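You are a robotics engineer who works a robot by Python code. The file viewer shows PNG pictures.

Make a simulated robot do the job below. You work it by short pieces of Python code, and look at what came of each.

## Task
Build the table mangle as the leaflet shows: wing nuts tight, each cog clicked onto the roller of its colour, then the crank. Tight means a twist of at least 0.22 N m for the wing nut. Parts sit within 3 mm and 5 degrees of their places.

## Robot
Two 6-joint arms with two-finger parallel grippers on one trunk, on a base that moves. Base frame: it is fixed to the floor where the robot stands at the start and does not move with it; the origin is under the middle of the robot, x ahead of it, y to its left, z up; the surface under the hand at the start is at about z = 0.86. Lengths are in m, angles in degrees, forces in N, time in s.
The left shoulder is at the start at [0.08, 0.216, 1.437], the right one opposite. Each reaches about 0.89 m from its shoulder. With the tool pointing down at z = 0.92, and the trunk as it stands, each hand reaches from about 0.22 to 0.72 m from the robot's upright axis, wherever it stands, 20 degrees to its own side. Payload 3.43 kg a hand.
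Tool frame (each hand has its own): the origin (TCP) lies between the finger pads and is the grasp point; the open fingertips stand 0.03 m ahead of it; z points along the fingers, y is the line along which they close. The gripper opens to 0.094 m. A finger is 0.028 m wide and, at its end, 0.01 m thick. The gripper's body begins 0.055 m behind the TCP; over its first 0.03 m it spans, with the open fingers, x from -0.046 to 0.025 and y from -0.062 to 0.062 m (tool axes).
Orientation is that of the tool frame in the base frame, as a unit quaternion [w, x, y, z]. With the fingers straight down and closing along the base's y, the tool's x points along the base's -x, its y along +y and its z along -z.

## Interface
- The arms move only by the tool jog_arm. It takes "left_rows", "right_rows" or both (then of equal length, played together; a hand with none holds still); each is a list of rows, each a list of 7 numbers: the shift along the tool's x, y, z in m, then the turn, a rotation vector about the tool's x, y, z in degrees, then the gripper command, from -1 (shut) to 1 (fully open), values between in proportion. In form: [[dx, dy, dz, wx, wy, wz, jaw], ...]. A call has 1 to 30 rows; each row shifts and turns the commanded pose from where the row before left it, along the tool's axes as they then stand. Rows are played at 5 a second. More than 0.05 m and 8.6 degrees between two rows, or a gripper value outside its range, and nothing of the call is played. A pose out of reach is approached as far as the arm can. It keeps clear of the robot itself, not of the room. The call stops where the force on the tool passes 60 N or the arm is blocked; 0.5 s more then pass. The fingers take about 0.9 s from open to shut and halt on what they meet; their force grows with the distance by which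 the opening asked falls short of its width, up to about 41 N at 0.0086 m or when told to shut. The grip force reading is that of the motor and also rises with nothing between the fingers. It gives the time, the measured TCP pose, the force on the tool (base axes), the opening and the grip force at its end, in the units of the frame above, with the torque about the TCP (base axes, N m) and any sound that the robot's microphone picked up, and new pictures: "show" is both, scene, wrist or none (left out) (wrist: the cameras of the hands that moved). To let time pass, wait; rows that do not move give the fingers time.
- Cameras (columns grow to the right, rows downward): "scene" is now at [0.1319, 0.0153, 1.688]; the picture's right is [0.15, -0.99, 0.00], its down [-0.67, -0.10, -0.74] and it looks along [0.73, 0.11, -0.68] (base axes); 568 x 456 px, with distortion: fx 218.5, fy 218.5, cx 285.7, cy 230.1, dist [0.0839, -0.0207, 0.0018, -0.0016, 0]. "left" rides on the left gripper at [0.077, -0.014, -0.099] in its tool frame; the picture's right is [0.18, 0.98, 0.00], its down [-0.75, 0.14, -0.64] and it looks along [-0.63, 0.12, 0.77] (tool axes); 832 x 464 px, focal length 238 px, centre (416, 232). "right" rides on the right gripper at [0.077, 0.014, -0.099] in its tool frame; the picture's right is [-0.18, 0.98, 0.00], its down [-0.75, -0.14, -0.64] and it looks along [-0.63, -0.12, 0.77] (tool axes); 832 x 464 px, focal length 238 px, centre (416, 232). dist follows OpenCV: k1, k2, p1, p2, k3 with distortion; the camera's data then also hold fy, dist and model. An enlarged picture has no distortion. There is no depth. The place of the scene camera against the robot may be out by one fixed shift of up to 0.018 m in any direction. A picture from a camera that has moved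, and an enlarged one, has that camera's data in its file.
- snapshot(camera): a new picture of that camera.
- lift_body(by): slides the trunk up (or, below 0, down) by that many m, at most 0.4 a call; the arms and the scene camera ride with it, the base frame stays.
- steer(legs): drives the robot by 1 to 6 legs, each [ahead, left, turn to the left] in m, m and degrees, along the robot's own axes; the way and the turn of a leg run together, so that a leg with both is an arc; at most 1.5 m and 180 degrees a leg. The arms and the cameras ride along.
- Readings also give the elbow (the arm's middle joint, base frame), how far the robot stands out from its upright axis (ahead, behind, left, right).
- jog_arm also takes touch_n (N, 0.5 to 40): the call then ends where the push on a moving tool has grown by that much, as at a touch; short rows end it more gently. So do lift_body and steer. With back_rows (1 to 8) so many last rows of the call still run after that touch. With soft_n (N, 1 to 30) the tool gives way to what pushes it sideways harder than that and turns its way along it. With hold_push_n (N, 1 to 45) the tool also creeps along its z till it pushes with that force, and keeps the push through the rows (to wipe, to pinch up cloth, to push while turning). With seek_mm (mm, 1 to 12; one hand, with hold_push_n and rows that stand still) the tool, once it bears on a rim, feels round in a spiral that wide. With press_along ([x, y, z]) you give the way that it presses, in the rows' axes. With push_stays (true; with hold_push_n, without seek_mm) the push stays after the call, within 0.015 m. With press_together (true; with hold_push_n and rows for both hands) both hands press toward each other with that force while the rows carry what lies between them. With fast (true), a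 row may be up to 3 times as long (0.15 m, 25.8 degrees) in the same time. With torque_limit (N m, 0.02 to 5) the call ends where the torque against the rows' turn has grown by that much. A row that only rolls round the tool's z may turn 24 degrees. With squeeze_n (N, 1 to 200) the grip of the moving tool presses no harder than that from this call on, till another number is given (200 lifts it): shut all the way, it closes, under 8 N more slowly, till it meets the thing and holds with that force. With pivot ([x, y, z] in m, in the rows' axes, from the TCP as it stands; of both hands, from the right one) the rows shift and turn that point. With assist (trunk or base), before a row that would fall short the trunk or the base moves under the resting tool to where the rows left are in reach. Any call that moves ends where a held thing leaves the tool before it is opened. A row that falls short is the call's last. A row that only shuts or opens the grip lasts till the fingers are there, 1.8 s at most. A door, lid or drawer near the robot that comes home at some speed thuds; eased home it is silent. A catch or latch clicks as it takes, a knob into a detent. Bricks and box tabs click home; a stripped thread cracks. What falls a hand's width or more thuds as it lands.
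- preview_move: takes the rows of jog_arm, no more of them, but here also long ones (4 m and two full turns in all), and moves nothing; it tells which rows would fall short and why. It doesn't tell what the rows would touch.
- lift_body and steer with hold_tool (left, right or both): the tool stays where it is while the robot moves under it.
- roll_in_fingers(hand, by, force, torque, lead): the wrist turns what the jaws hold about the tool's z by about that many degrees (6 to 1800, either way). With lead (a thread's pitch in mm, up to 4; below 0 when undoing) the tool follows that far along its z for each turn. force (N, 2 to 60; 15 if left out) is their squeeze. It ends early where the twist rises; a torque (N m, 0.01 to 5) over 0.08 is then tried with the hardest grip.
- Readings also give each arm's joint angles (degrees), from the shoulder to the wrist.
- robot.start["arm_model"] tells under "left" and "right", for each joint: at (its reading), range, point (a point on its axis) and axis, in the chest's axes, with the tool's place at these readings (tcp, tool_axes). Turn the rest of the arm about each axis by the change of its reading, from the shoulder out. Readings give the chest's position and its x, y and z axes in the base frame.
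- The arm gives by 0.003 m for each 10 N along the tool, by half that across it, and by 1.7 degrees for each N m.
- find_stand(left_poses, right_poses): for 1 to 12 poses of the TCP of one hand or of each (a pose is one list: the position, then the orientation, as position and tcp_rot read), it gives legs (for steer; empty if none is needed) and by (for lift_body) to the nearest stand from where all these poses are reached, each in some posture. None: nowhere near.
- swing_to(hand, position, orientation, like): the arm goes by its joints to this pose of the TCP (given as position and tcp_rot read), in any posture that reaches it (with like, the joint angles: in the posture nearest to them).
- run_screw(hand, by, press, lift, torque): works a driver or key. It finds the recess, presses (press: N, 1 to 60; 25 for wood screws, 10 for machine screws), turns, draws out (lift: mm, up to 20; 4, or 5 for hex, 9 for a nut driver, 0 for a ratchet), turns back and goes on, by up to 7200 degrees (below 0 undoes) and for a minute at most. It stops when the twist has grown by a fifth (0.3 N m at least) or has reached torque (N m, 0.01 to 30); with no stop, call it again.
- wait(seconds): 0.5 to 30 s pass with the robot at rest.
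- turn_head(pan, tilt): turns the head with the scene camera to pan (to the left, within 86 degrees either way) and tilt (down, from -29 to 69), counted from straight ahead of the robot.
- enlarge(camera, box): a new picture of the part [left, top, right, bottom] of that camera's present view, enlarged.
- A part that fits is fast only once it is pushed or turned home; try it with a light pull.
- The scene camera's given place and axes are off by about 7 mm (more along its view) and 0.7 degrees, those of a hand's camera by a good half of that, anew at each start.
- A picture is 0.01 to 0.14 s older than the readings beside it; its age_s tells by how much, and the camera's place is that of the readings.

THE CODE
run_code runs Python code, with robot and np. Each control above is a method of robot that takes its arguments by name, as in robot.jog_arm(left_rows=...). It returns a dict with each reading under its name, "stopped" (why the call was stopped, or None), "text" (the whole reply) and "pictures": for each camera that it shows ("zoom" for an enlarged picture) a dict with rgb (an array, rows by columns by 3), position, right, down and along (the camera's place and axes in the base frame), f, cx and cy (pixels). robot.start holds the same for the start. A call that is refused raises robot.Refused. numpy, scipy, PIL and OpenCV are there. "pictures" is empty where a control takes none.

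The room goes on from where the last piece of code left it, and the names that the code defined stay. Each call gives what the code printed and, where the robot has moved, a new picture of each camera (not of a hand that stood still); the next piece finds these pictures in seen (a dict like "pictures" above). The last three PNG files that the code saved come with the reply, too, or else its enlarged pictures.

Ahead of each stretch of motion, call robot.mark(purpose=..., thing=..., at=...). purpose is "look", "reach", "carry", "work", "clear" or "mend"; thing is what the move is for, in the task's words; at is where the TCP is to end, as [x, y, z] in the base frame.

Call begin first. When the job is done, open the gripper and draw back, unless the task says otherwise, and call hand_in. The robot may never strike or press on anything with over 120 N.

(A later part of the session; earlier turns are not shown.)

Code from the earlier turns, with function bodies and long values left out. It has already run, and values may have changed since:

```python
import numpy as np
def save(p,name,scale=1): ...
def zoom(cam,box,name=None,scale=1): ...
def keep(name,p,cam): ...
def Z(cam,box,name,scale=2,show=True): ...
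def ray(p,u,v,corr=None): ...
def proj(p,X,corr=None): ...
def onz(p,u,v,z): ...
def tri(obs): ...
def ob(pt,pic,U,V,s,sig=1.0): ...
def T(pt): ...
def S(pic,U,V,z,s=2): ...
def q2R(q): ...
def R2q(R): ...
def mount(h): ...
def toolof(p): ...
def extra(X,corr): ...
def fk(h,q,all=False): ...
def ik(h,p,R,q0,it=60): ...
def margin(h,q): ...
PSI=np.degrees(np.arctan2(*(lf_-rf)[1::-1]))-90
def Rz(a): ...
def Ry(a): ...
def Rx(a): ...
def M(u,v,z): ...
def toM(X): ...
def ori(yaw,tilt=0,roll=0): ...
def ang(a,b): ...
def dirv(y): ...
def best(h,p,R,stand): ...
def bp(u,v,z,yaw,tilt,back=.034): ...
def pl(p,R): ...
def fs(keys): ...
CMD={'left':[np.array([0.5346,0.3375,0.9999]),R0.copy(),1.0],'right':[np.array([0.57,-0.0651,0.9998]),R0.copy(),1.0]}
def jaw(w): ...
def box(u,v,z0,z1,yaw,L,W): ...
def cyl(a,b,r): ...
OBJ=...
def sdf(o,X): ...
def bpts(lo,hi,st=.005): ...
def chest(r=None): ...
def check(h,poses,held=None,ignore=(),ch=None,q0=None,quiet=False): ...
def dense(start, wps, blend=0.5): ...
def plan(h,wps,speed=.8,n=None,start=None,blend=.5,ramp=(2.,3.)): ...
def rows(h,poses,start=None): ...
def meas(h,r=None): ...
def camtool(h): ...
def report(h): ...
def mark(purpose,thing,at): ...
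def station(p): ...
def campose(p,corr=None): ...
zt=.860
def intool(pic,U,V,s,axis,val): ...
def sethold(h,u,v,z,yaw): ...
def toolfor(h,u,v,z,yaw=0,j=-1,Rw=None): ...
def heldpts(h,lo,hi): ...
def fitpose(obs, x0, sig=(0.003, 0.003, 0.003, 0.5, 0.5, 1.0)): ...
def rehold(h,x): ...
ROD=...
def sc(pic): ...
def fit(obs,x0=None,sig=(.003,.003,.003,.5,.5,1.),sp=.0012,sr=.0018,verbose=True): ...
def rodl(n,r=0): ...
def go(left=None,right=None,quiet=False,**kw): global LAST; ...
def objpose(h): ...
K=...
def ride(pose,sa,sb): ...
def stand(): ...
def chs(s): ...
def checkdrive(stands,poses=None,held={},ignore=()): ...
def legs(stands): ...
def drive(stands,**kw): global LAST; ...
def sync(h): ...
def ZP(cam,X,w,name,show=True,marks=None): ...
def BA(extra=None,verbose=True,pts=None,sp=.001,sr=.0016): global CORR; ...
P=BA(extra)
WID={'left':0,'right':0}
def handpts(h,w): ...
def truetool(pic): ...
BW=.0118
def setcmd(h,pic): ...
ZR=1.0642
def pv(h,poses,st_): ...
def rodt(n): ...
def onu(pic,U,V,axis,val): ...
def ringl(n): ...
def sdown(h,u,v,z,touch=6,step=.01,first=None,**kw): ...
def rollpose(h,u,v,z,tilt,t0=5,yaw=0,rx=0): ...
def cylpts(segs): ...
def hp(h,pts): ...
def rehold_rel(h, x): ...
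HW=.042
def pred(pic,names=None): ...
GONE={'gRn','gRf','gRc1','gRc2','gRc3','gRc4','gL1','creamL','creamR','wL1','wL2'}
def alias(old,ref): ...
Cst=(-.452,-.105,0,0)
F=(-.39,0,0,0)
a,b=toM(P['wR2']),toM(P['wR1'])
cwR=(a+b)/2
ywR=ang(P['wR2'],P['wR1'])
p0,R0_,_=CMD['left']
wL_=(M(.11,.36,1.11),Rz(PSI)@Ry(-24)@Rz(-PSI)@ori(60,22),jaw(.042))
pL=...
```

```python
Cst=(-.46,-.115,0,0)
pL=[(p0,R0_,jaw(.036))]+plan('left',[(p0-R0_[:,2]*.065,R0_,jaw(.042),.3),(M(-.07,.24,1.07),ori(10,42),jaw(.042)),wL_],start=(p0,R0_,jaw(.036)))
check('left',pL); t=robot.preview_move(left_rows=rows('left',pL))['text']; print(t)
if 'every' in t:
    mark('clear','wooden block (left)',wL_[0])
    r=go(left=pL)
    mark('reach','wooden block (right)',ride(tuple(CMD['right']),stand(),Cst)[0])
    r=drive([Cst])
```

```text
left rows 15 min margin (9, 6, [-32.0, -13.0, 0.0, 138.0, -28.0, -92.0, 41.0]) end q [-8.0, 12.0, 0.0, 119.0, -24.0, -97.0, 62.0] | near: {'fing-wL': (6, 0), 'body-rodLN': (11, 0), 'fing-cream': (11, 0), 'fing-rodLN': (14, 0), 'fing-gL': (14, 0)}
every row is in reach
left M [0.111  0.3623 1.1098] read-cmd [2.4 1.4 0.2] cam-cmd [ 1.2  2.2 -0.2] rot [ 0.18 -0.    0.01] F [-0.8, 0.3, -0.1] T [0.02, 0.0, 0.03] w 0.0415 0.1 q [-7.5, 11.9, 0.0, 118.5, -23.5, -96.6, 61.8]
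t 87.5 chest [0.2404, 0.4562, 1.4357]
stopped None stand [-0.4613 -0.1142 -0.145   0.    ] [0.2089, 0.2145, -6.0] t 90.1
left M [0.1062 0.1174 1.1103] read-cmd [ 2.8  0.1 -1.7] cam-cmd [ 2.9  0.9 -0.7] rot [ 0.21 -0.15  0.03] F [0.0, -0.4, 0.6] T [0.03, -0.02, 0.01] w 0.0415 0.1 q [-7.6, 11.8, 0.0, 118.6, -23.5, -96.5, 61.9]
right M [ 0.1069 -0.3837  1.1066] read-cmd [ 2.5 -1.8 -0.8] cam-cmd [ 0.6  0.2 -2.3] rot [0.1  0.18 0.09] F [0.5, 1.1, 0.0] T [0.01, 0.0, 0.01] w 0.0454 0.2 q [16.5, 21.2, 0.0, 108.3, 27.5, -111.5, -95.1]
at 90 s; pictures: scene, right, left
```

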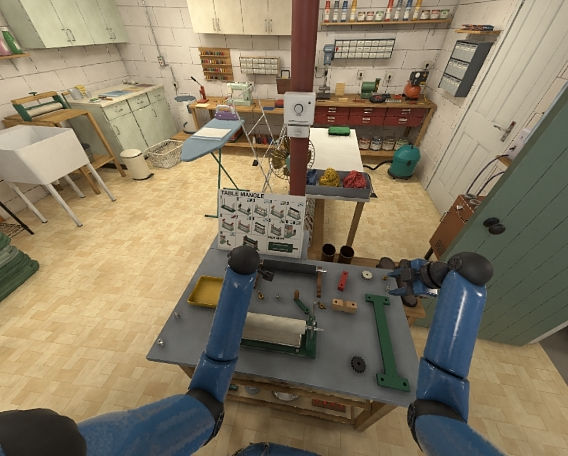

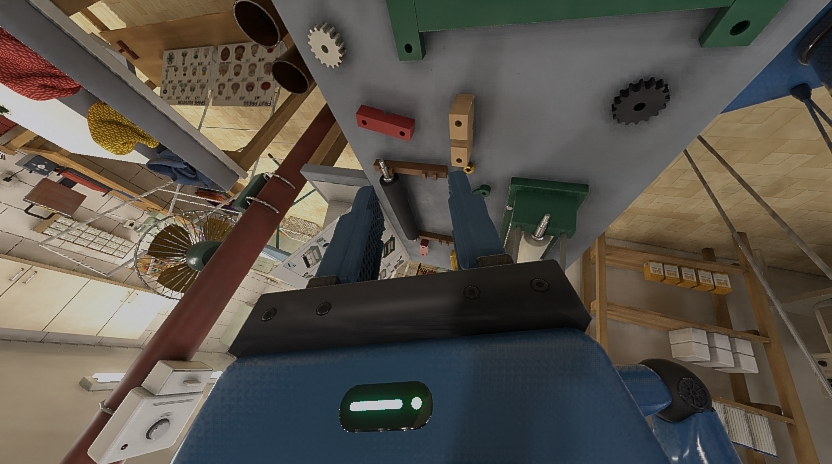

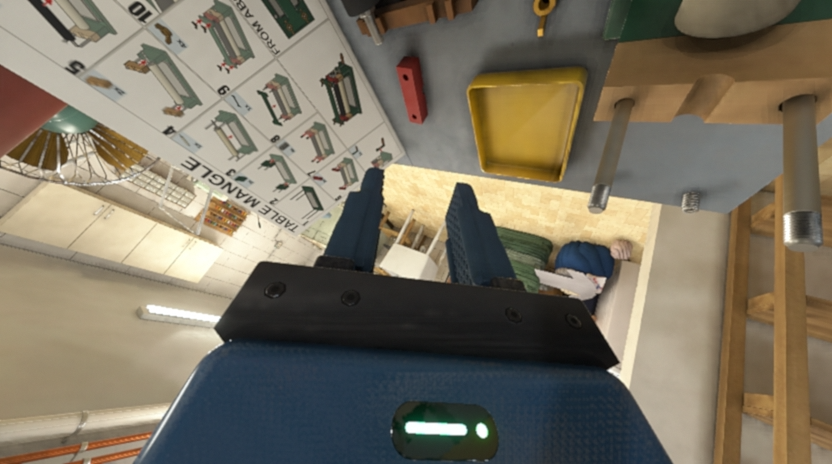

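```python
sync('right'); sync('left')
g,Rg=bp(cwR[0],cwR[1],.9028,ywR,42,.0445)
pR=plan('right',[(g-Rg[:,2]*.09,Rg,jaw(.042),.45),(g-Rg[:,2]*.022,Rg,jaw(.042))],ramp=(2,4))
check('right',pR); check('right',[(g,Rg,jaw(.042))]); t=robot.preview_move(right_rows=rows('right',pR+[(g,Rg,0)]))['text']; print(t)
if 'every' in t:
    mark('reach','wooden block (right)',g)
    r=go(right=pR)
    Z('right',[300,70,510,240],'r23',1.5); pred('r23')
```

```text
right rows 9 min margin (4, 0, [17.0, 21.0, 0.0, 106.0, 28.0, -111.0, -95.0]) end q [14.0, 31.0, 0.0, 53.0, 41.0, -93.0, -104.0] | near: {'fing-wR': (9, 8)}
right rows 1 min margin (25, 0, [12.0, 31.0, 0.0, 49.0, 41.0, -90.0, -104.0]) end q [12.0, 31.0, 0.0, 49.0, 41.0, -90.0, -104.0] | near: {'fing-wR': (9, 0), 'fing-table': (11, 0), 'cam-bar': (20, 0)}
every row is in reach
right M [ 0.1327 -0.3181  0.9187] read-cmd [-0.9  1.3 -0.7] cam-cmd [-1.6  2.3 -0.5] rot [0.23 0.21 0.14] F [-0.2, -0.4, 0.4] T [-0.02, -0.01, 0.0] w 0.0426 0.0 q [13.8, 30.5, 0.0, 53.1, 41.0, -93.7, -103.4]
t 92.4 chest [0.2093, 0.2166, 1.438]
r23 {'wR1': (698, 630), 'wR2': (658, 570), 'crH': (839, 581), 'wn1': (822, 668), 'spM': (755, 674), 'spL1': (1067, 685), 'boltNL': (1121, 641), 'boltFL': (929, 669), 'wn3': (733, 547), 'wRc': (730, 464), 'rRn': (246, 596), 'wn2': (769, 660), 'blackR': (173, 665)}
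at 92 s; pictures: scene, right, r23.png
```

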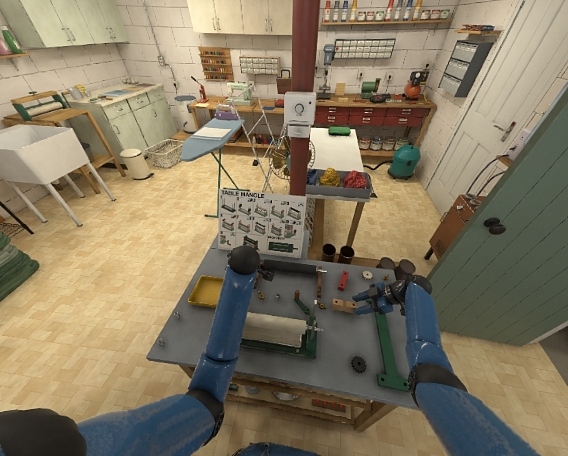

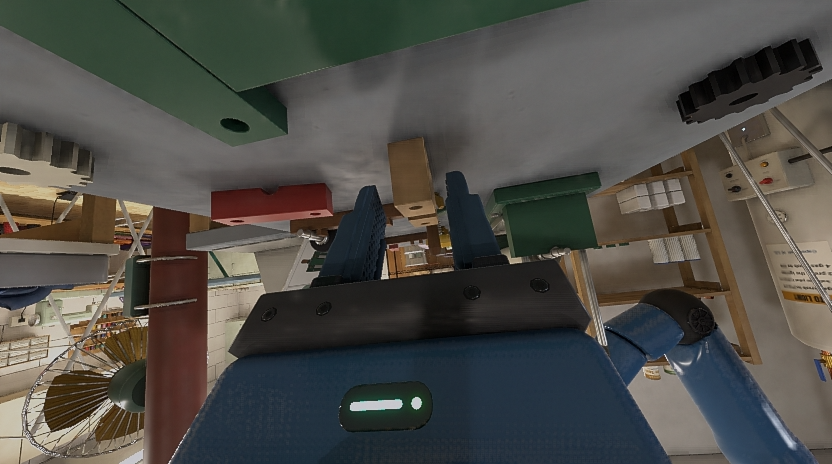

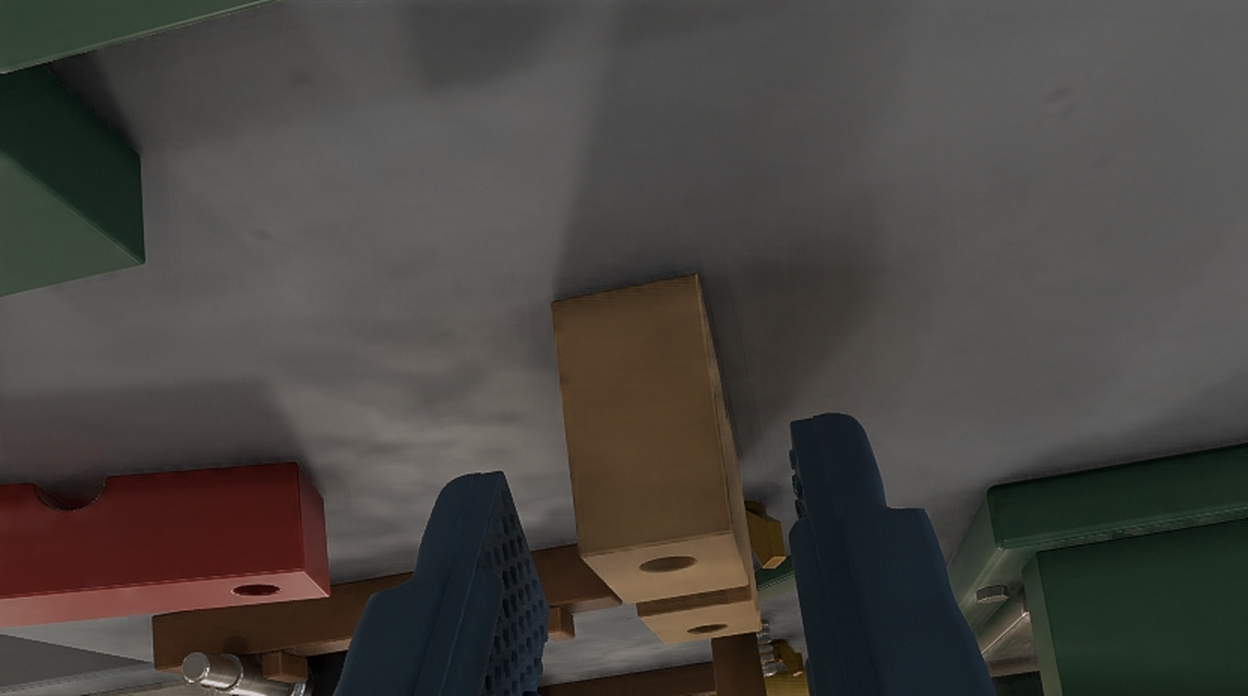

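```python
x=fit([('p',[-.045,-BW,0],'r23',552,301),('p',[-.045,BW,0],'r23',697,273),('p',[-.045,-BW,HW],'r23',579,555),('p',[-.045,BW,HW],'r23',732,530),('p',[-.032,0,HW],'r23',667,565),('p',[.032,0,HW],'r23',707,628),('P','rRn','r23',257,590,.5)],[cwR[0],cwR[1],.860,0,0,ywR],sig=(.0003,.0003,.0003,.05,.05,.4),sp=.002)
t,R=truetool('r23'); print('true-cmd',(t-CMD['right'][0])*1e3)
CMD['right'][0]=t
g,Rg=bp(x[0],x[1],.9028,x[5],42,.0445)
r=go(right=plan('right',[(g,Rg,jaw(.036))],n=4,ramp=(1,2))+[(g,Rg,-1)])
Z('right',[300,90,510,260],'r24',1.5)
WID['right']=.024; GONE|={'wR1','wR2','wRc'}
sethold('right',x[0],x[1],zt,x[5])
HP=heldpts('right',[-.045,-.012,0],[.045,.012,HW])
tg=toolfor('right',-.0008,-.1398,ZR+.007)
pR=plan('right',[toolfor('right',.136,-.265,zt+.07,80),toolfor('right',.08,-.24,1.085,35),toolfor('right',.005,-.15,ZR+.03,2),tg],ramp=(2,4))
check('right',pR,held=HP,ignore=['wR']); t=robot.preview_move(right_rows=rows('right',pR))['text']; print(t)
```

```text
pose [ 0.1361 -0.2609  0.8602  0.0074 -0.0048 88.6849] sd [0.27 0.29 0.26] [0.05 0.05 0.18]
 res [ 1.2  0.4  0.   0.4 -0.4 -0.6 -0.5 -1.1 -0.6  1.2  0.5  0.2 -0.8 -1.1]
  right [ 1.  -2.8  1. ] [-0.04 -0.08 -0.01]
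true-cmd [-0.5926 -0.5074  0.4694]
right M [ 0.1337 -0.3034  0.9047] read-cmd [0.2 2.2 0. ] cam-cmd [-1.1  2.1  1.9] rot [ 0.2   0.33 -0.11] F [-0.2, -1.5, -1.3] T [0.04, -0.04, 0.0] w 0.0236 40.6 q [12.1, 31.0, 0.0, 49.4, 41.2, -90.1, -104.3]
t 94.3 chest [0.2092, 0.2166, 1.438]
right rows 17 min margin (6, 12, [-27.0, -3.0, 0.0, 141.0, -10.0, -97.0, 10.0]) end q [-44.0, -3.0, 0.0, 136.0, -28.0, -99.0, 30.0] | near: {'held-rodRN': (7, 16), 'held-rodRF': (7, 16), 'held-table': (10, 0), 'held-wn3': (18, 0), 'fing-rodRN': (20, 16)}
every row is in reach
at 94 s; pictures: scene, right, r24.png
```

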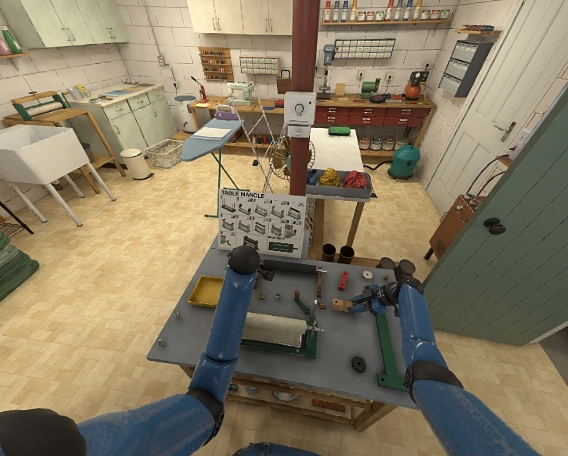

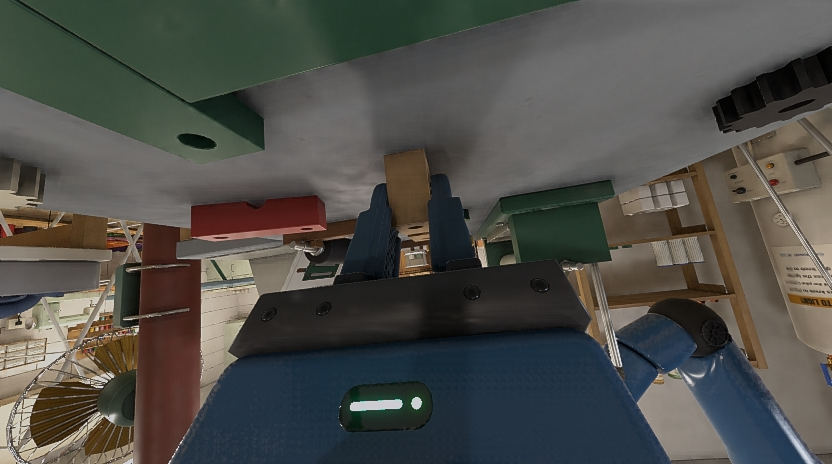

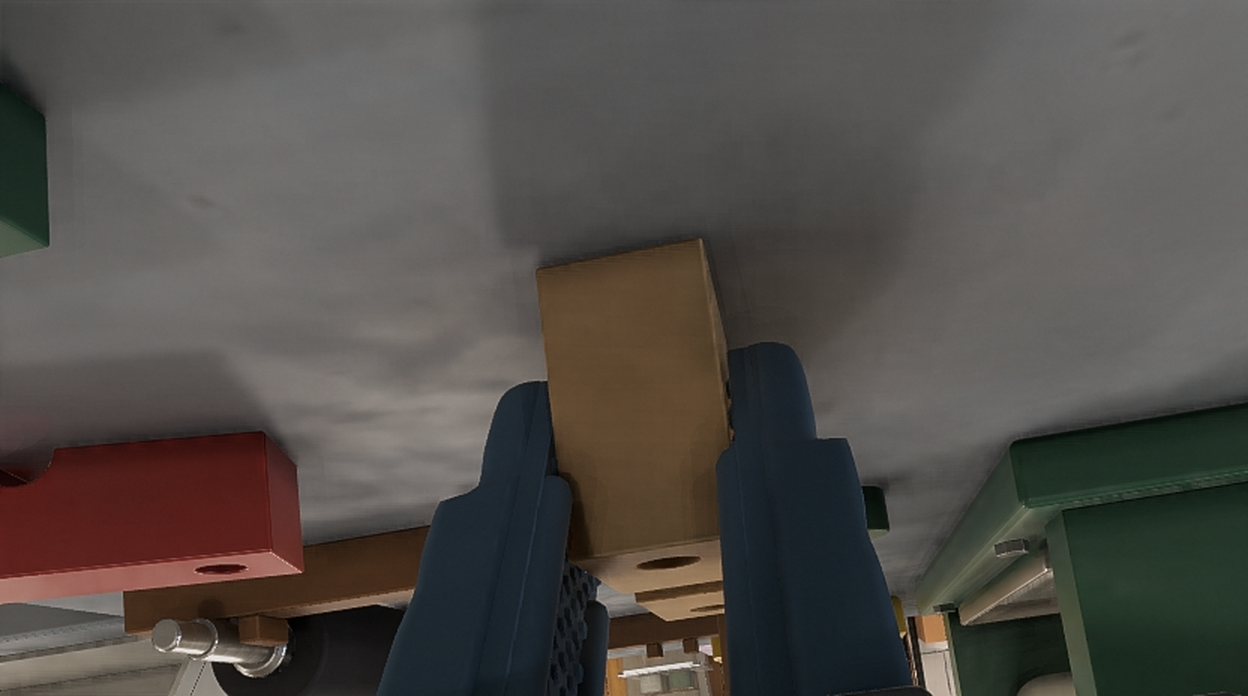

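```python
mark('carry','wooden block (right)',toolfor('right',0,-.14,.9445)[0])
r=go(right=pR)
Z('right',[300,30,500,180],'r25',1.5); pred('r25')
ZP('scene',M(.04,-.14,1.07),70,'s25'); pred('s25')
```

```text
right M [-0.0462 -0.1381  1.1151] read-cmd [-0.3  0.3  1.9] cam-cmd [-0.7  1.8  1.1] rot [0.11 0.15 0.32] F [1.1, -0.2, -0.1] T [0.01, -0.02, -0.04] w 0.0235 41.1 q [-43.8, -2.6, 0.0, 136.7, -27.7, -99.8, 30.1]
t 98.0 chest [0.2091, 0.2166, 1.438]
r25 {'rRf': (441, 583), 'crH': (714, 142), 'crT': (903, 375), 'spM': (1141, 193), 'wn3': (550, 254), 'bar3': (123, 491), 'cogW': (262, 618), 'rodRNt': (644, 570), 'rRn': (427, 508), 'blackR': (614, 550)}
s25 {'rRf': (1047, 81), 'crH': (431, 668), 'crT': (267, 368), 'rodRFt': (565, 517), 'wn3': (663, 593), 'rodRNt': (548, 840), 'rRn': (991, 262), 'blackR': (744, 41)}
at 98 s; pictures: scene, right, r25.png, s25.png
```

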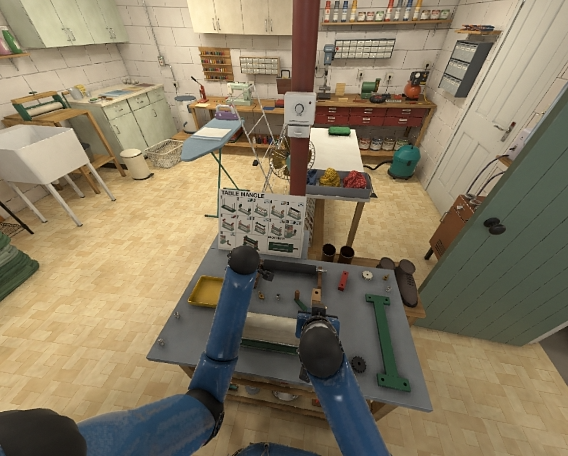

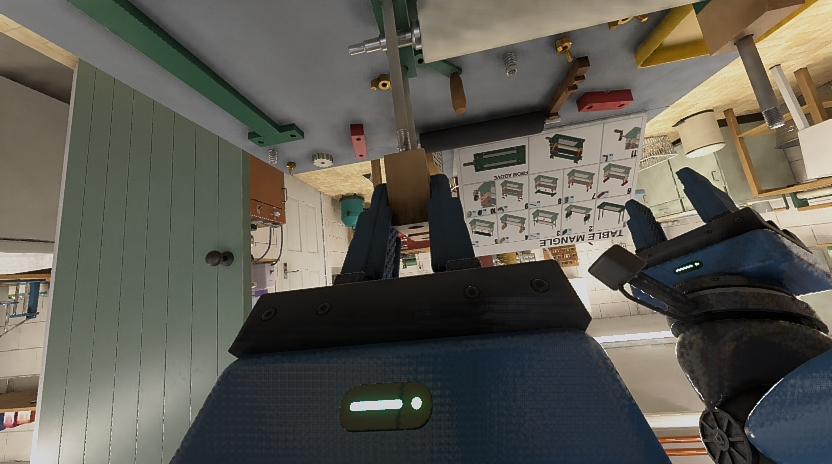

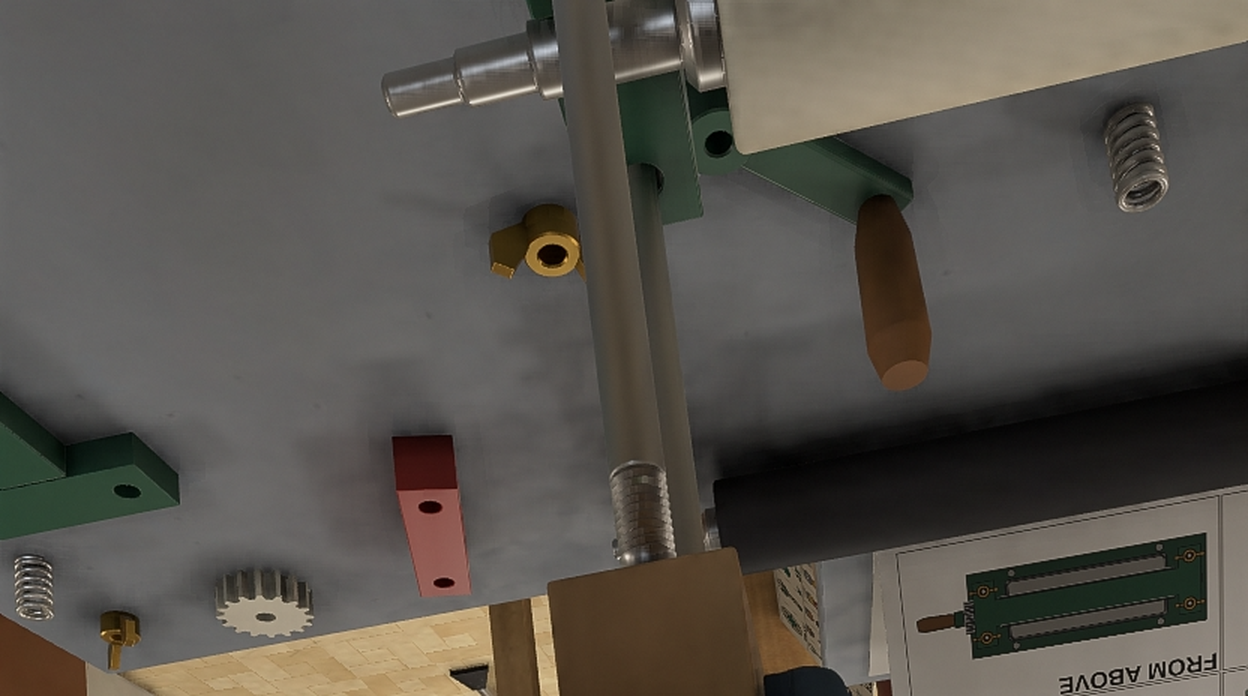

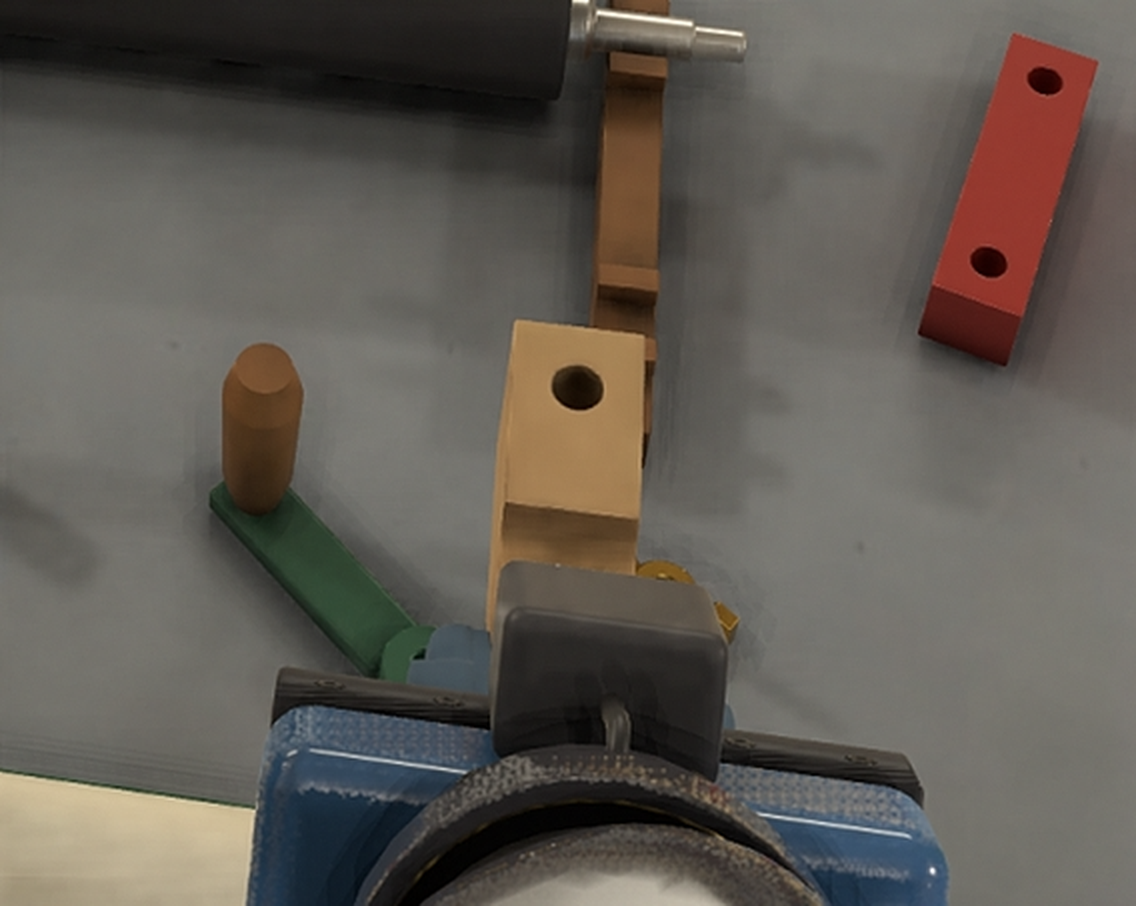

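```python
A=alias('r24','r25')
x=fit([('p',[-.045,-BW,0],'r25',548,582),('p',[-.045,BW,0],'r25',736,547),('p',[-.032,0,HW],A,668,564),('p',[.045,-BW,HW],A,661,621,.4),('l',([-.045,-BW,HW],[-.045,BW,HW]),A,600,557),
 ('p',[.032,0,HW],'s25',577,387),('p',[.045,BW,HW],'s25',515,320),('p',[.045,-BW,HW],'s25',645,335),('l',([0,BW,HW],[.045,BW,HW]),'s25',505,502),('l',([0,-BW,HW],[.045,-BW,HW]),'s25',639,518),
 ('L',ringl('RN'),'r25',635,461),('L',rodl('RN'),'r25',637,472),('L',rodl('RN'),'r25',579,2),('L',rodl('RF',.004),'r25',703,545),('L',rodl('RF',.004),'r25',660,200),
 ('P','rRf','r25',444,583,.5),('P','rRn','r25',430,507,.5),('P','crH','r25',719,144,.4),('P','wn3','r25',553,255,.4),('P','crT','r25',904,375,.4),('P','bar3','r25',127,491,.5),
 ('P','rRf','s25',1045,81,.3),('P','rRn','s25',989,262,.3),('P','crT','s25',264,368,.3)],objpose('right'),sig=(.003,.003,.003,.25,.25,.3))
print(onu('r25',679,30,2,.9445),onu('r25',693,100,2,.9445),onu('r25',702,216,2,.9445))
```

```text
pose [-0.0036 -0.1384  1.0717 -0.0436  0.2203  0.3754] sd [0.46 0.19 0.4 ] [0.19 0.18 0.15]
 res [ 0.2 -0.  -0.1 -0.3 -0.2  0.5 -1.5 -0.7  0.2  0.7  1.2  0.9 -1.3  0.2  0.1  0.7  0.1  0.3 -0.9 -0.3 -1.2  0.7  0.6  0.2  0.3 -0.5  0.8  0.4 -0.5  0.2 -0.6
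 -1.2  0.3  0.3 -0.4 -0.  -0.5  0.4 -0.  -0.3]
  right [-1.1  0.1 -0.1] [-0.13 -0.03 -0.04]
  scene [-0.  -1.2 -0.2] [ 0.04 -0.01  0.  ]
[ 0.0007 -0.1262  0.9445] [ 0.0153 -0.1256  0.9445] [ 0.0439 -0.1275  0.9445]
at 98 s; pictures: none, as the robot has not moved
```

```python
rehold('right',x*[1,1,1,1,.5,1])
r=sdown('right',-.0009,-.1398,.939,touch=12,step=.008,first=ZR+.003)
Z('right',[330,100,470,200],'r26',1.5)
```

```text
["stopped in row 5 (right hand): the force on the tool changed by as much as was asked; the commanded pose now lies on the row's line, as far along as the tool got"]
right M [-0.0434 -0.1388  1.096 ] read-cmd [ 1.   1.8 -0.6] cam-cmd [-0.5  2.2  0.7] rot [ 0.15 -0.27  0.18] F [0.2, 0.5, 1.0] T [0.0, -0.05, -0.01] w 0.0235 40.7 q [-43.6, -4.6, 0.0, 134.1, -27.8, -95.4, 32.6]
t 99.9 chest [0.209, 0.2168, 1.4379]
obj [-0.0009 -0.1398  1.0531 -0.      0.      0.    ]
at 100 s; pictures: scene, right, r26.png
```

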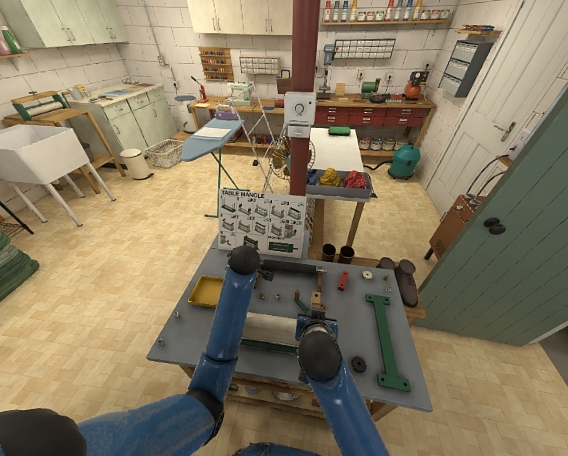

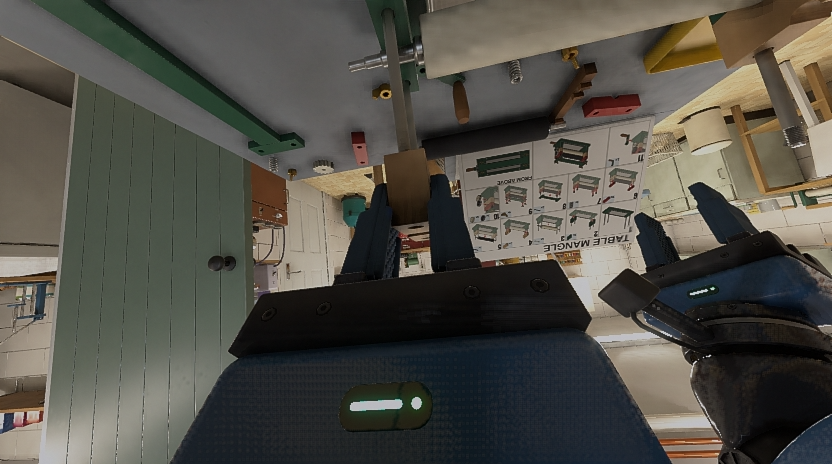

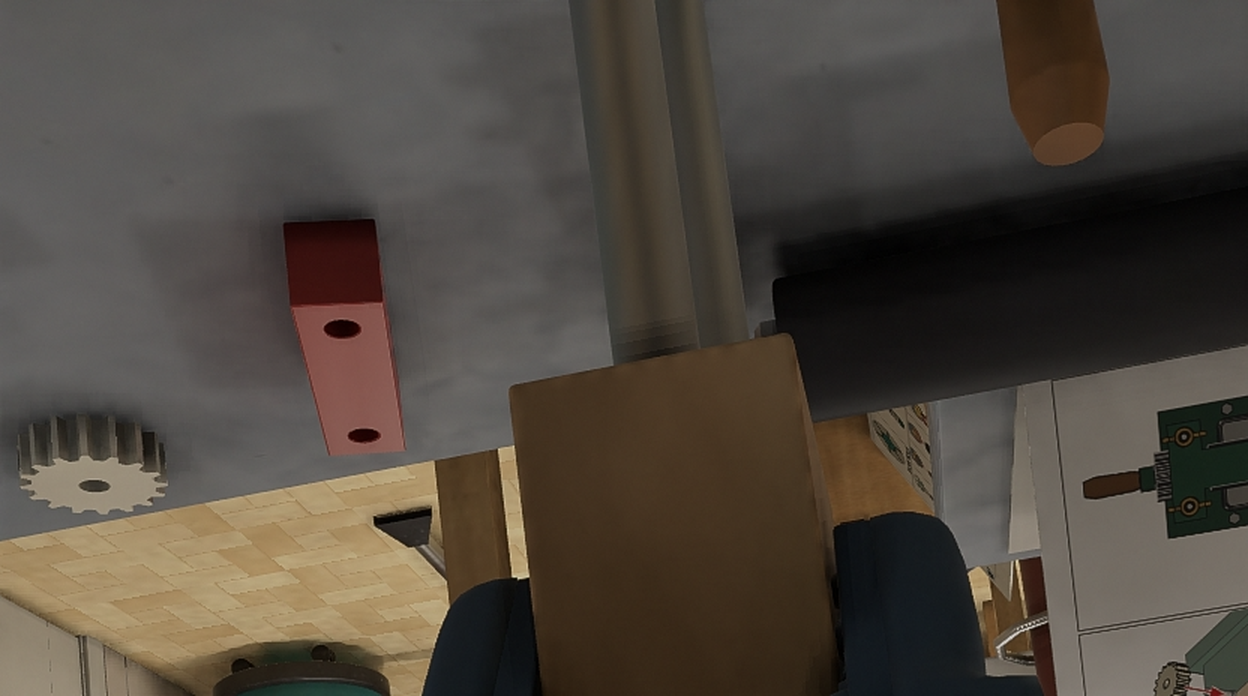

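```python
ZP('scene',M(.04,-.14,1.07),70,'s26'); Z('right',[300,0,500,120],'r26b',1.5); pred('r26b')
```

```text
r26b {'crH': (751, 402), 'crT': (992, 694), 'wn3': (541, 540)}
at 100 s; pictures: s26.png, r26b.png
```

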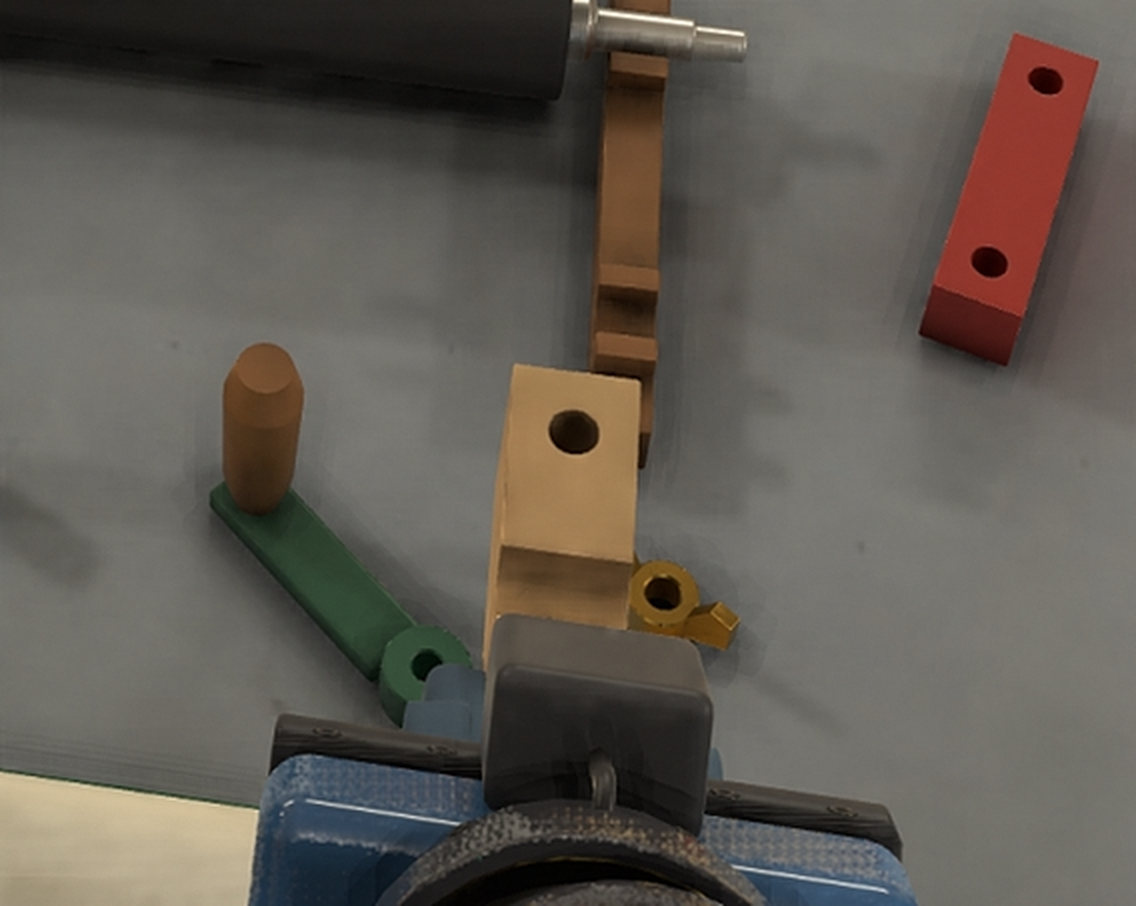

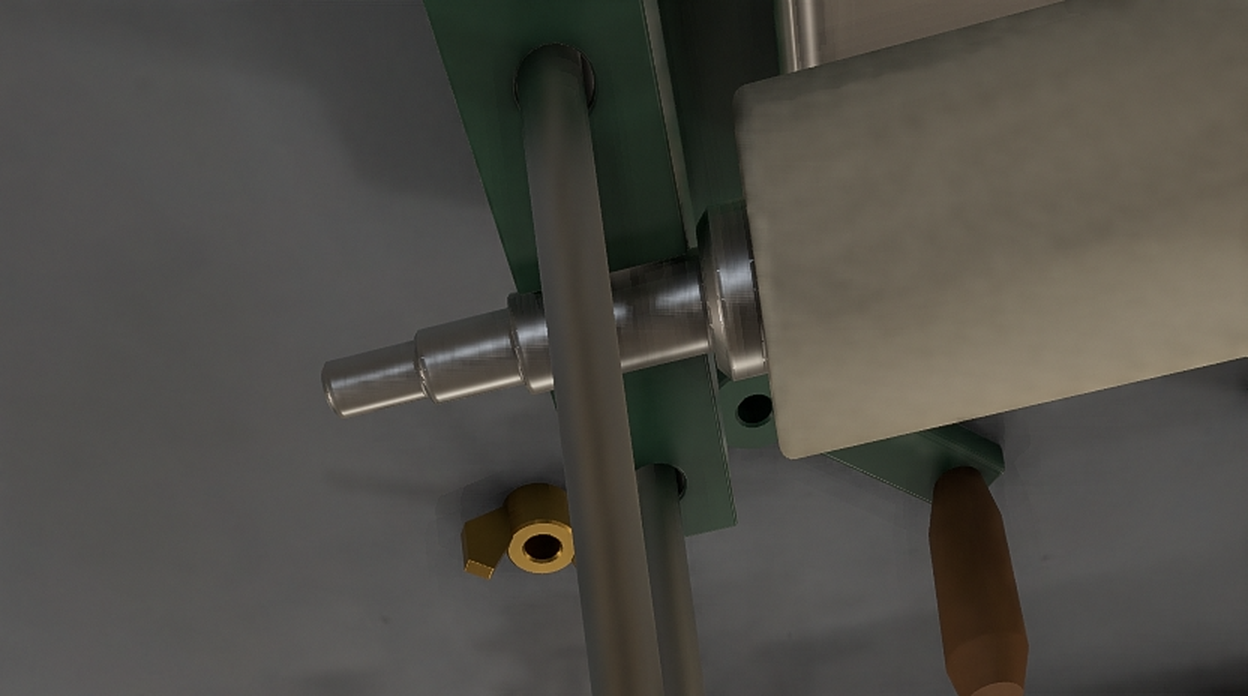

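```python
x=fit([('p',[-.045,-BW,0],'r26',509,386),('p',[-.045,BW,0],'r26',792,333),
 ('p',[.032,0,HW],'s26',573,432),('p',[.045,BW,HW],'s26',513,364),('p',[.045,-BW,HW],'s26',641,380),('l',([0,BW,HW],[.045,BW,HW]),'s26',502,545),('l',([0,-BW,HW],[.045,-BW,HW]),'s26',633,562),
 ('L',rodl('RN'),'r26',655,350),('L',rodl('RN'),'r26',613,2),('L',rodl('RN'),'r26b',555,100),('L',rodl('RF',.004),'r26',748,335),('L',rodl('RF',.004),'r26b',679,480),('P',[*ROD['RN'],.9445],'r26b',554,84,.4),
 ('P','rRf','r26',364,436,.5),('P','rRn','r26',342,329,.5),('P','crH','r26b',755,410,.4),('P','wn3','r26b',543,547,.4),('P','crT','r26',1068,144,.4),
 ('P','rRf','s26',1046,81,.3),('P','rRn','s26',990,262,.3),('P','crT','s26',265,368,.3),('P','wn3','s26',663,593,.3),('P','crH','s26',428,666,.3)],objpose('right'),sig=(.002,.002,.002,.25,.25,.3))
```

```text
pose [-0.0007 -0.1388  1.0522 -0.0314  0.0008  0.1941] sd [0.56 0.19 0.68] [0.22 0.24 0.17]
 res [ 0.1 -0.2 -0.1  0.1  0.7  0.4  0.9 -0.7 -0.8  0.3  0.5  0.1  0.7 -0.1 -0.3 -1.   1.   0.5 -0.2  0.6  0.3  0.3 -0.2  0.4  0.4 -0.9  0.2 -0.2 -0.1 -0.3 -0.2
 -0.4  0.2  0.3 -0.9 -0.7  0.2  1.2  0.8]
  right [-0.7  0.3 -0.5] [-0.09  0.11 -0.05]
  scene [ 0.1 -0.4 -0.2] [-0.02 -0.    0.01]
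at 100 s; pictures: none, as the robot has not moved
```

```python
rehold('right',x)
r=sdown('right',-.0007,-.1399,.939,touch=12,step=.008,first=1.0525)
Z('right',[330,100,470,200],'r27',1.5)
```

```text
["stopped in row 16 (right hand): the force on the tool changed by as much as was asked; the commanded pose now lies on the row's line, as far along as the tool got"]
right M [-0.0417 -0.1398  0.9876] read-cmd [1.  2.2 0. ] cam-cmd [1.2 2.1 0.1] rot [ 0.23 -0.07  0.33] F [1.0, 0.3, 0.4] T [-0.02, -0.08, 0.02] w 0.0235 41.6 q [-43.4, -11.6, 0.0, 120.1, -28.3, -76.8, 42.3]
t 105.4 chest [0.2089, 0.2167, 1.4379]
obj [-0.0007 -0.1399  0.9445 -0.      0.      0.    ]
at 105 s; pictures: scene, right, r27.png
```

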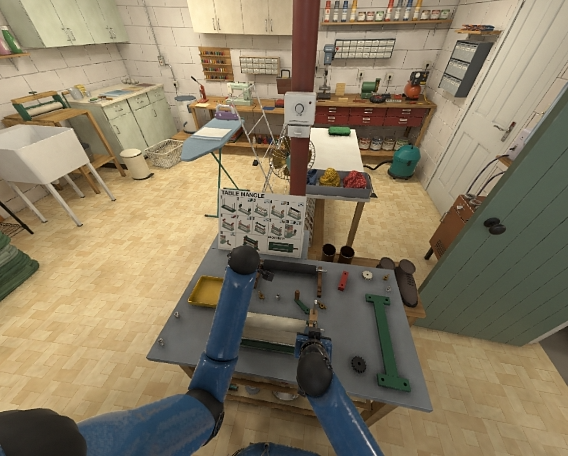

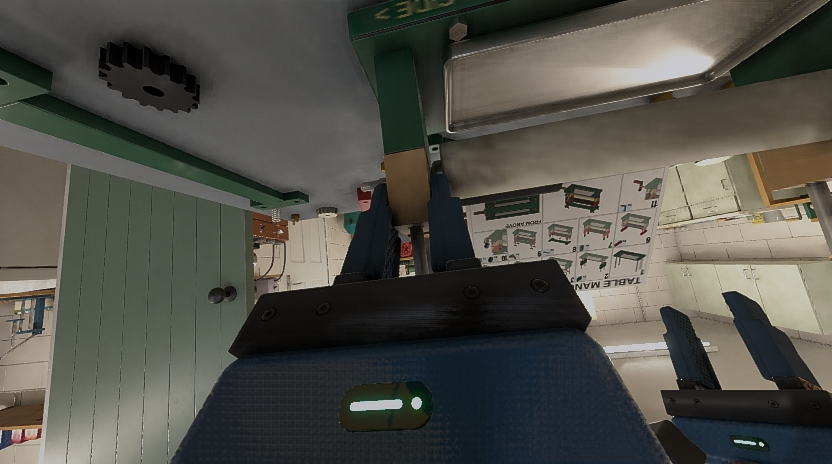

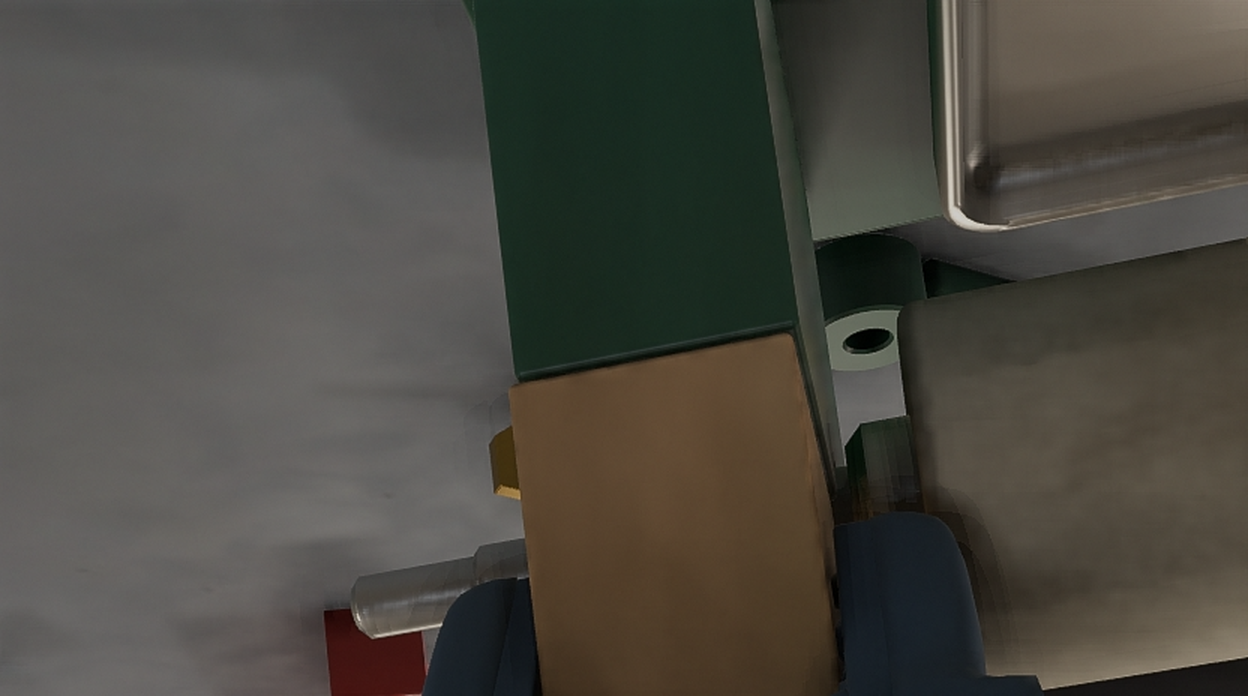

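```python
OBJ['wR']=box(0,-.14,.9445,.9865,0,.09,.024); WID['right']=0
def sp_pose(u,v,zb,yaw,tilt=35,x0=.001,clear=.003):
    R=ori(yaw,tilt); s=np.sin(np.radians(tilt)); c=M(u,v,zb+clear+(.014-x0)*s); return c-R@np.array([x0,0,.03]),R
K.update({'sp4':('right',*sp_pose(.25,-.451,zt,-22)),'sp3R':('right',*sp_pose(.139,.002,zt,60,25)),'sp3L':('left',*sp_pose(.139,.002,zt,-75)),'sp1':('left',*sp_pose(-.085,.369,zt,20)),'sp2':('left',*sp_pose(.011,.367,zt,35)),
 'spLN':('left',*sp_pose(-.032,.14,1.07,-10)),'spRN':('right',*sp_pose(-.032,-.14,1.07,10))})
ks=['rL','black','rR','rLhi','rRhi','rollhi','sp1','sp2','sp3L','sp3R','sp4','spLN','spRN']
for st_ in [(-.395,-.01,0,-.035),(-.395,-.03,0,-.02),(-.385,-.02,0,0),(-.385,-.02,0,-.02),(-.53,-.06,0,-.035),(-.54,-.06,0,-.035),(-.53,-.05,0,-.02),(-.52,-.07,0,0),(-.53,-.08,0,-.01)]: print(st_,{k:round(best(*K[k],st_)[0]) for k in ks})
```

```text
(-0.395, -0.01, 0, -0.035) {'rL': 31, 'black': 35, 'rR': 50, 'rLhi': -11, 'rRhi': -10, 'rollhi': -7, 'sp1': 20, 'sp2': 28, 'sp3L': 32, 'sp3R': 33, 'sp4': 55, 'spLN': -12, 'spRN': -11}
(-0.395, -0.03, 0, -0.02) {'rL': 27, 'black': 21, 'rR': 52, 'rLhi': -11, 'rRhi': -7, 'rollhi': -4, 'sp1': 24, 'sp2': 32, 'sp3L': 33, 'sp3R': 36, 'sp4': 57, 'spLN': -11, 'spRN': -8}
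(-0.385, -0.02, 0, 0) {'rL': 21, 'black': 24, 'rR': 55, 'rLhi': -9, 'rRhi': -7, 'rollhi': -1, 'sp1': 27, 'sp2': 34, 'sp3L': 36, 'sp3R': 39, 'sp4': 60, 'spLN': -9, 'spRN': -7}
(-0.385, -0.02, 0, -0.02) {'rL': 33, 'black': 34, 'rR': 52, 'rLhi': -12, 'rRhi': -9, 'rollhi': -5, 'sp1': 23, 'sp2': 30, 'sp3L': 33, 'sp3R': 35, 'sp4': 57, 'spLN': -12, 'spRN': -10}
(-0.53, -0.06, 0, -0.035) {'rL': -99, 'black': -99, 'rR': 46, 'rLhi': 5, 'rRhi': 5, 'rollhi': 5, 'sp1': 36, 'sp2': 48, 'sp3L': 39, 'sp3R': 43, 'sp4': 23, 'spLN': 7, 'spRN': 8}
(-0.54, -0.06, 0, -0.035) {'rL': -99, 'black': -99, 'rR': 41, 'rLhi': 6, 'rRhi': 5, 'rollhi': 6, 'sp1': 37, 'sp2': 49, 'sp3L': 41, 'sp3R': 38, 'sp4': -99, 'spLN': 7, 'spRN': 8}
(-0.53, -0.05, 0, -0.02) {'rL': -99, 'black': -99, 'rR': 42, 'rLhi': 9, 'rRhi': 8, 'rollhi': 7, 'sp1': 38, 'sp2': 51, 'sp3L': 42, 'sp3R': 40, 'sp4': -99, 'spLN': 10, 'spRN': 11}
(-0.52, -0.07, 0, 0) {'rL': -99, 'black': -99, 'rR': 39, 'rLhi': 9, 'rRhi': 11, 'rollhi': 9, 'sp1': 42, 'sp2': 55, 'sp3L': 41, 'sp3R': 34, 'sp4': -99, 'spLN': 10, 'spRN': 14}
(-0.53, -0.08, 0, -0.01) {'rL': -99, 'black': -99, 'rR': 36, 'rLhi': 10, 'rRhi': 10, 'rollhi': 9, 'sp1': 42, 'sp2': 54, 'sp3L': 39, 'sp3R': 29, 'sp4': -99, 'spLN': 11, 'spRN': 13}
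at 105 s; pictures: none, as the robot has not moved
```

```python
F=(-.387,-.02,0,0); W=(-.50,-.07,0,0)
print({k:round(best(*K[k],W)[0]) for k in ks})
a,b=toM(P['rL2']),toM(P['rL1']); crL=(a+b)/2; yrL=ang(P['rL2'],P['rL1']); print(crL,yrL)
OBJ['rL']=box(crL[0],crL[1],zt,.883,yrL,.09,.024)
OBJ['cradL']=box(.243,.1155,zt,.889,0,.14,.016); OBJ['cradR']=box(.243,-.166,zt,.889,0,.14,.016); OBJ['blackS']=cyl([.2886,-.193,.886],[.2886,.132,.886],.006)
for tl in (35,30,25):
    g,Rg=bp(crL[0],crL[1],zt+.036,yrL,tl,.045); check('left',[(g,Rg,jaw(.04))],ch=chs(F),q0=best('left',g,Rg,F)[1])
g=K['black'][1]; Rg=K['black'][2]; check('right',[(g,Rg,jaw(.058))],ch=chs(F),q0=best('right',g,Rg,F)[1])
```

```text
{'rL': -99, 'black': -99, 'rR': 49, 'rLhi': 6, 'rRhi': 10, 'rollhi': 8, 'sp1': 40, 'sp2': 52, 'sp3L': 41, 'sp3R': 45, 'sp4': 32, 'spLN': 7, 'spRN': 11}
[0.2778 0.2087 0.883 ] 78.39297258231308
left rows 1 min margin (18, 0, [-15.0, 47.0, 0.0, 20.0, 143.0, 74.0, -74.0]) end q [-15.0, 47.0, 0.0, 20.0, 143.0, 74.0, -74.0] | near: {'cam-black': (2, 0), 'fing-table': (3, 0), 'fing-rL': (8, 0), 'fing-blackS': (11, 0), 'cam-blackS': (17, 0), 'fing-cradL': (18, 0)}
left rows 1 min margin (27, 0, [-13.0, 44.0, 0.0, 29.0, -31.0, -76.0, 100.0]) end q [-13.0, 44.0, 0.0, 29.0, -31.0, -76.0, 100.0] | near: {'fing-table': (3, 0), 'fing-rL': (8, 0), 'cam-black': (12, 0), 'fing-blackS': (12, 0), 'fing-cradL': (19, 0)}
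left rows 1 min margin (32, 0, [-12.0, 42.0, 0.0, 34.0, -26.0, -78.0, 96.0]) end q [-12.0, 42.0, 0.0, 34.0, -26.0, -78.0, 96.0] | near: {'fing-table': (3, 0), 'fing-rL': (8, 0), 'fing-blackS': (13, 0), 'fing-cradL': (20, 0)}
right rows 1 min margin (21, 0, [-21.0, 50.0, 0.0, 23.0, -4.0, -64.0, -68.0]) end q [-21.0, 50.0, 0.0, 23.0, -4.0, -64.0, -68.0] | near: {'fing-table': (7, 0), 'fing-black': (8, 0)}
at 105 s; pictures: none, as the robot has not moved
```

```python
print([ (tl,[round(best('left',*bp(0,.14,1.112,0,tl,.045),s_)[0]) for s_ in (W,(-.51,-.05,0,0),(-.52,-.04,0,0))]) for tl in (30,32,35)])
sync('right'); p0,R0_,_=CMD['right']
wR_=(M(.11,-.27,1.09),ori(0,26,-90),jaw(.058))
pR=[(p0,R0_,jaw(.036))]+plan('right',[(p0-R0_[:,2]*.065,R0_,jaw(.042),.3),(M(-.06,-.25,1.06),ori(0,40,-30),jaw(.05)),wR_],start=(p0,R0_,jaw(.036)))
check('right',pR); t=robot.preview_move(right_rows=rows('right',pR))['text']; print(t)
checkdrive([F],{'right':wR_})
if 'every' in t:
    mark('clear','wooden block (right)',wR_[0])
    r=go(right=pR)
```

```text
[(30, [6, 6, 7]), (32, [7, 9, 9]), (35, [6, 8, 10])]
right rows 19 min margin (9, 7, [-25.0, -16.0, 0.0, 138.0, -15.0, -85.0, -8.0]) end q [-9.0, 16.0, 0.0, 113.0, -4.0, -104.0, -83.0] | near: {'fing-wR': (6, 0), 'body-rodRN': (9, 0), 'fing-cream': (9, 0), 'fing-gR': (13, 0), 'fing-rodRN': (14, 0)}
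every row is in reach
drive left {}
drive right {}
right M [ 0.1084 -0.2706  1.0893] read-cmd [-1.4 -0.7 -2.6] cam-cmd [-1.6 -0.4 -0.7] rot [0.06 0.27 0.2 ] F [-1.1, -0.9, -0.4] T [-0.01, -0.01, -0.01] w 0.0575 0.0 q [-8.3, 16.3, 0.0, 113.3, -3.5, -104.0, -83.7]
t 110.5 chest [0.2094, 0.2168, 1.438]
at 111 s; pictures: scene, right
```

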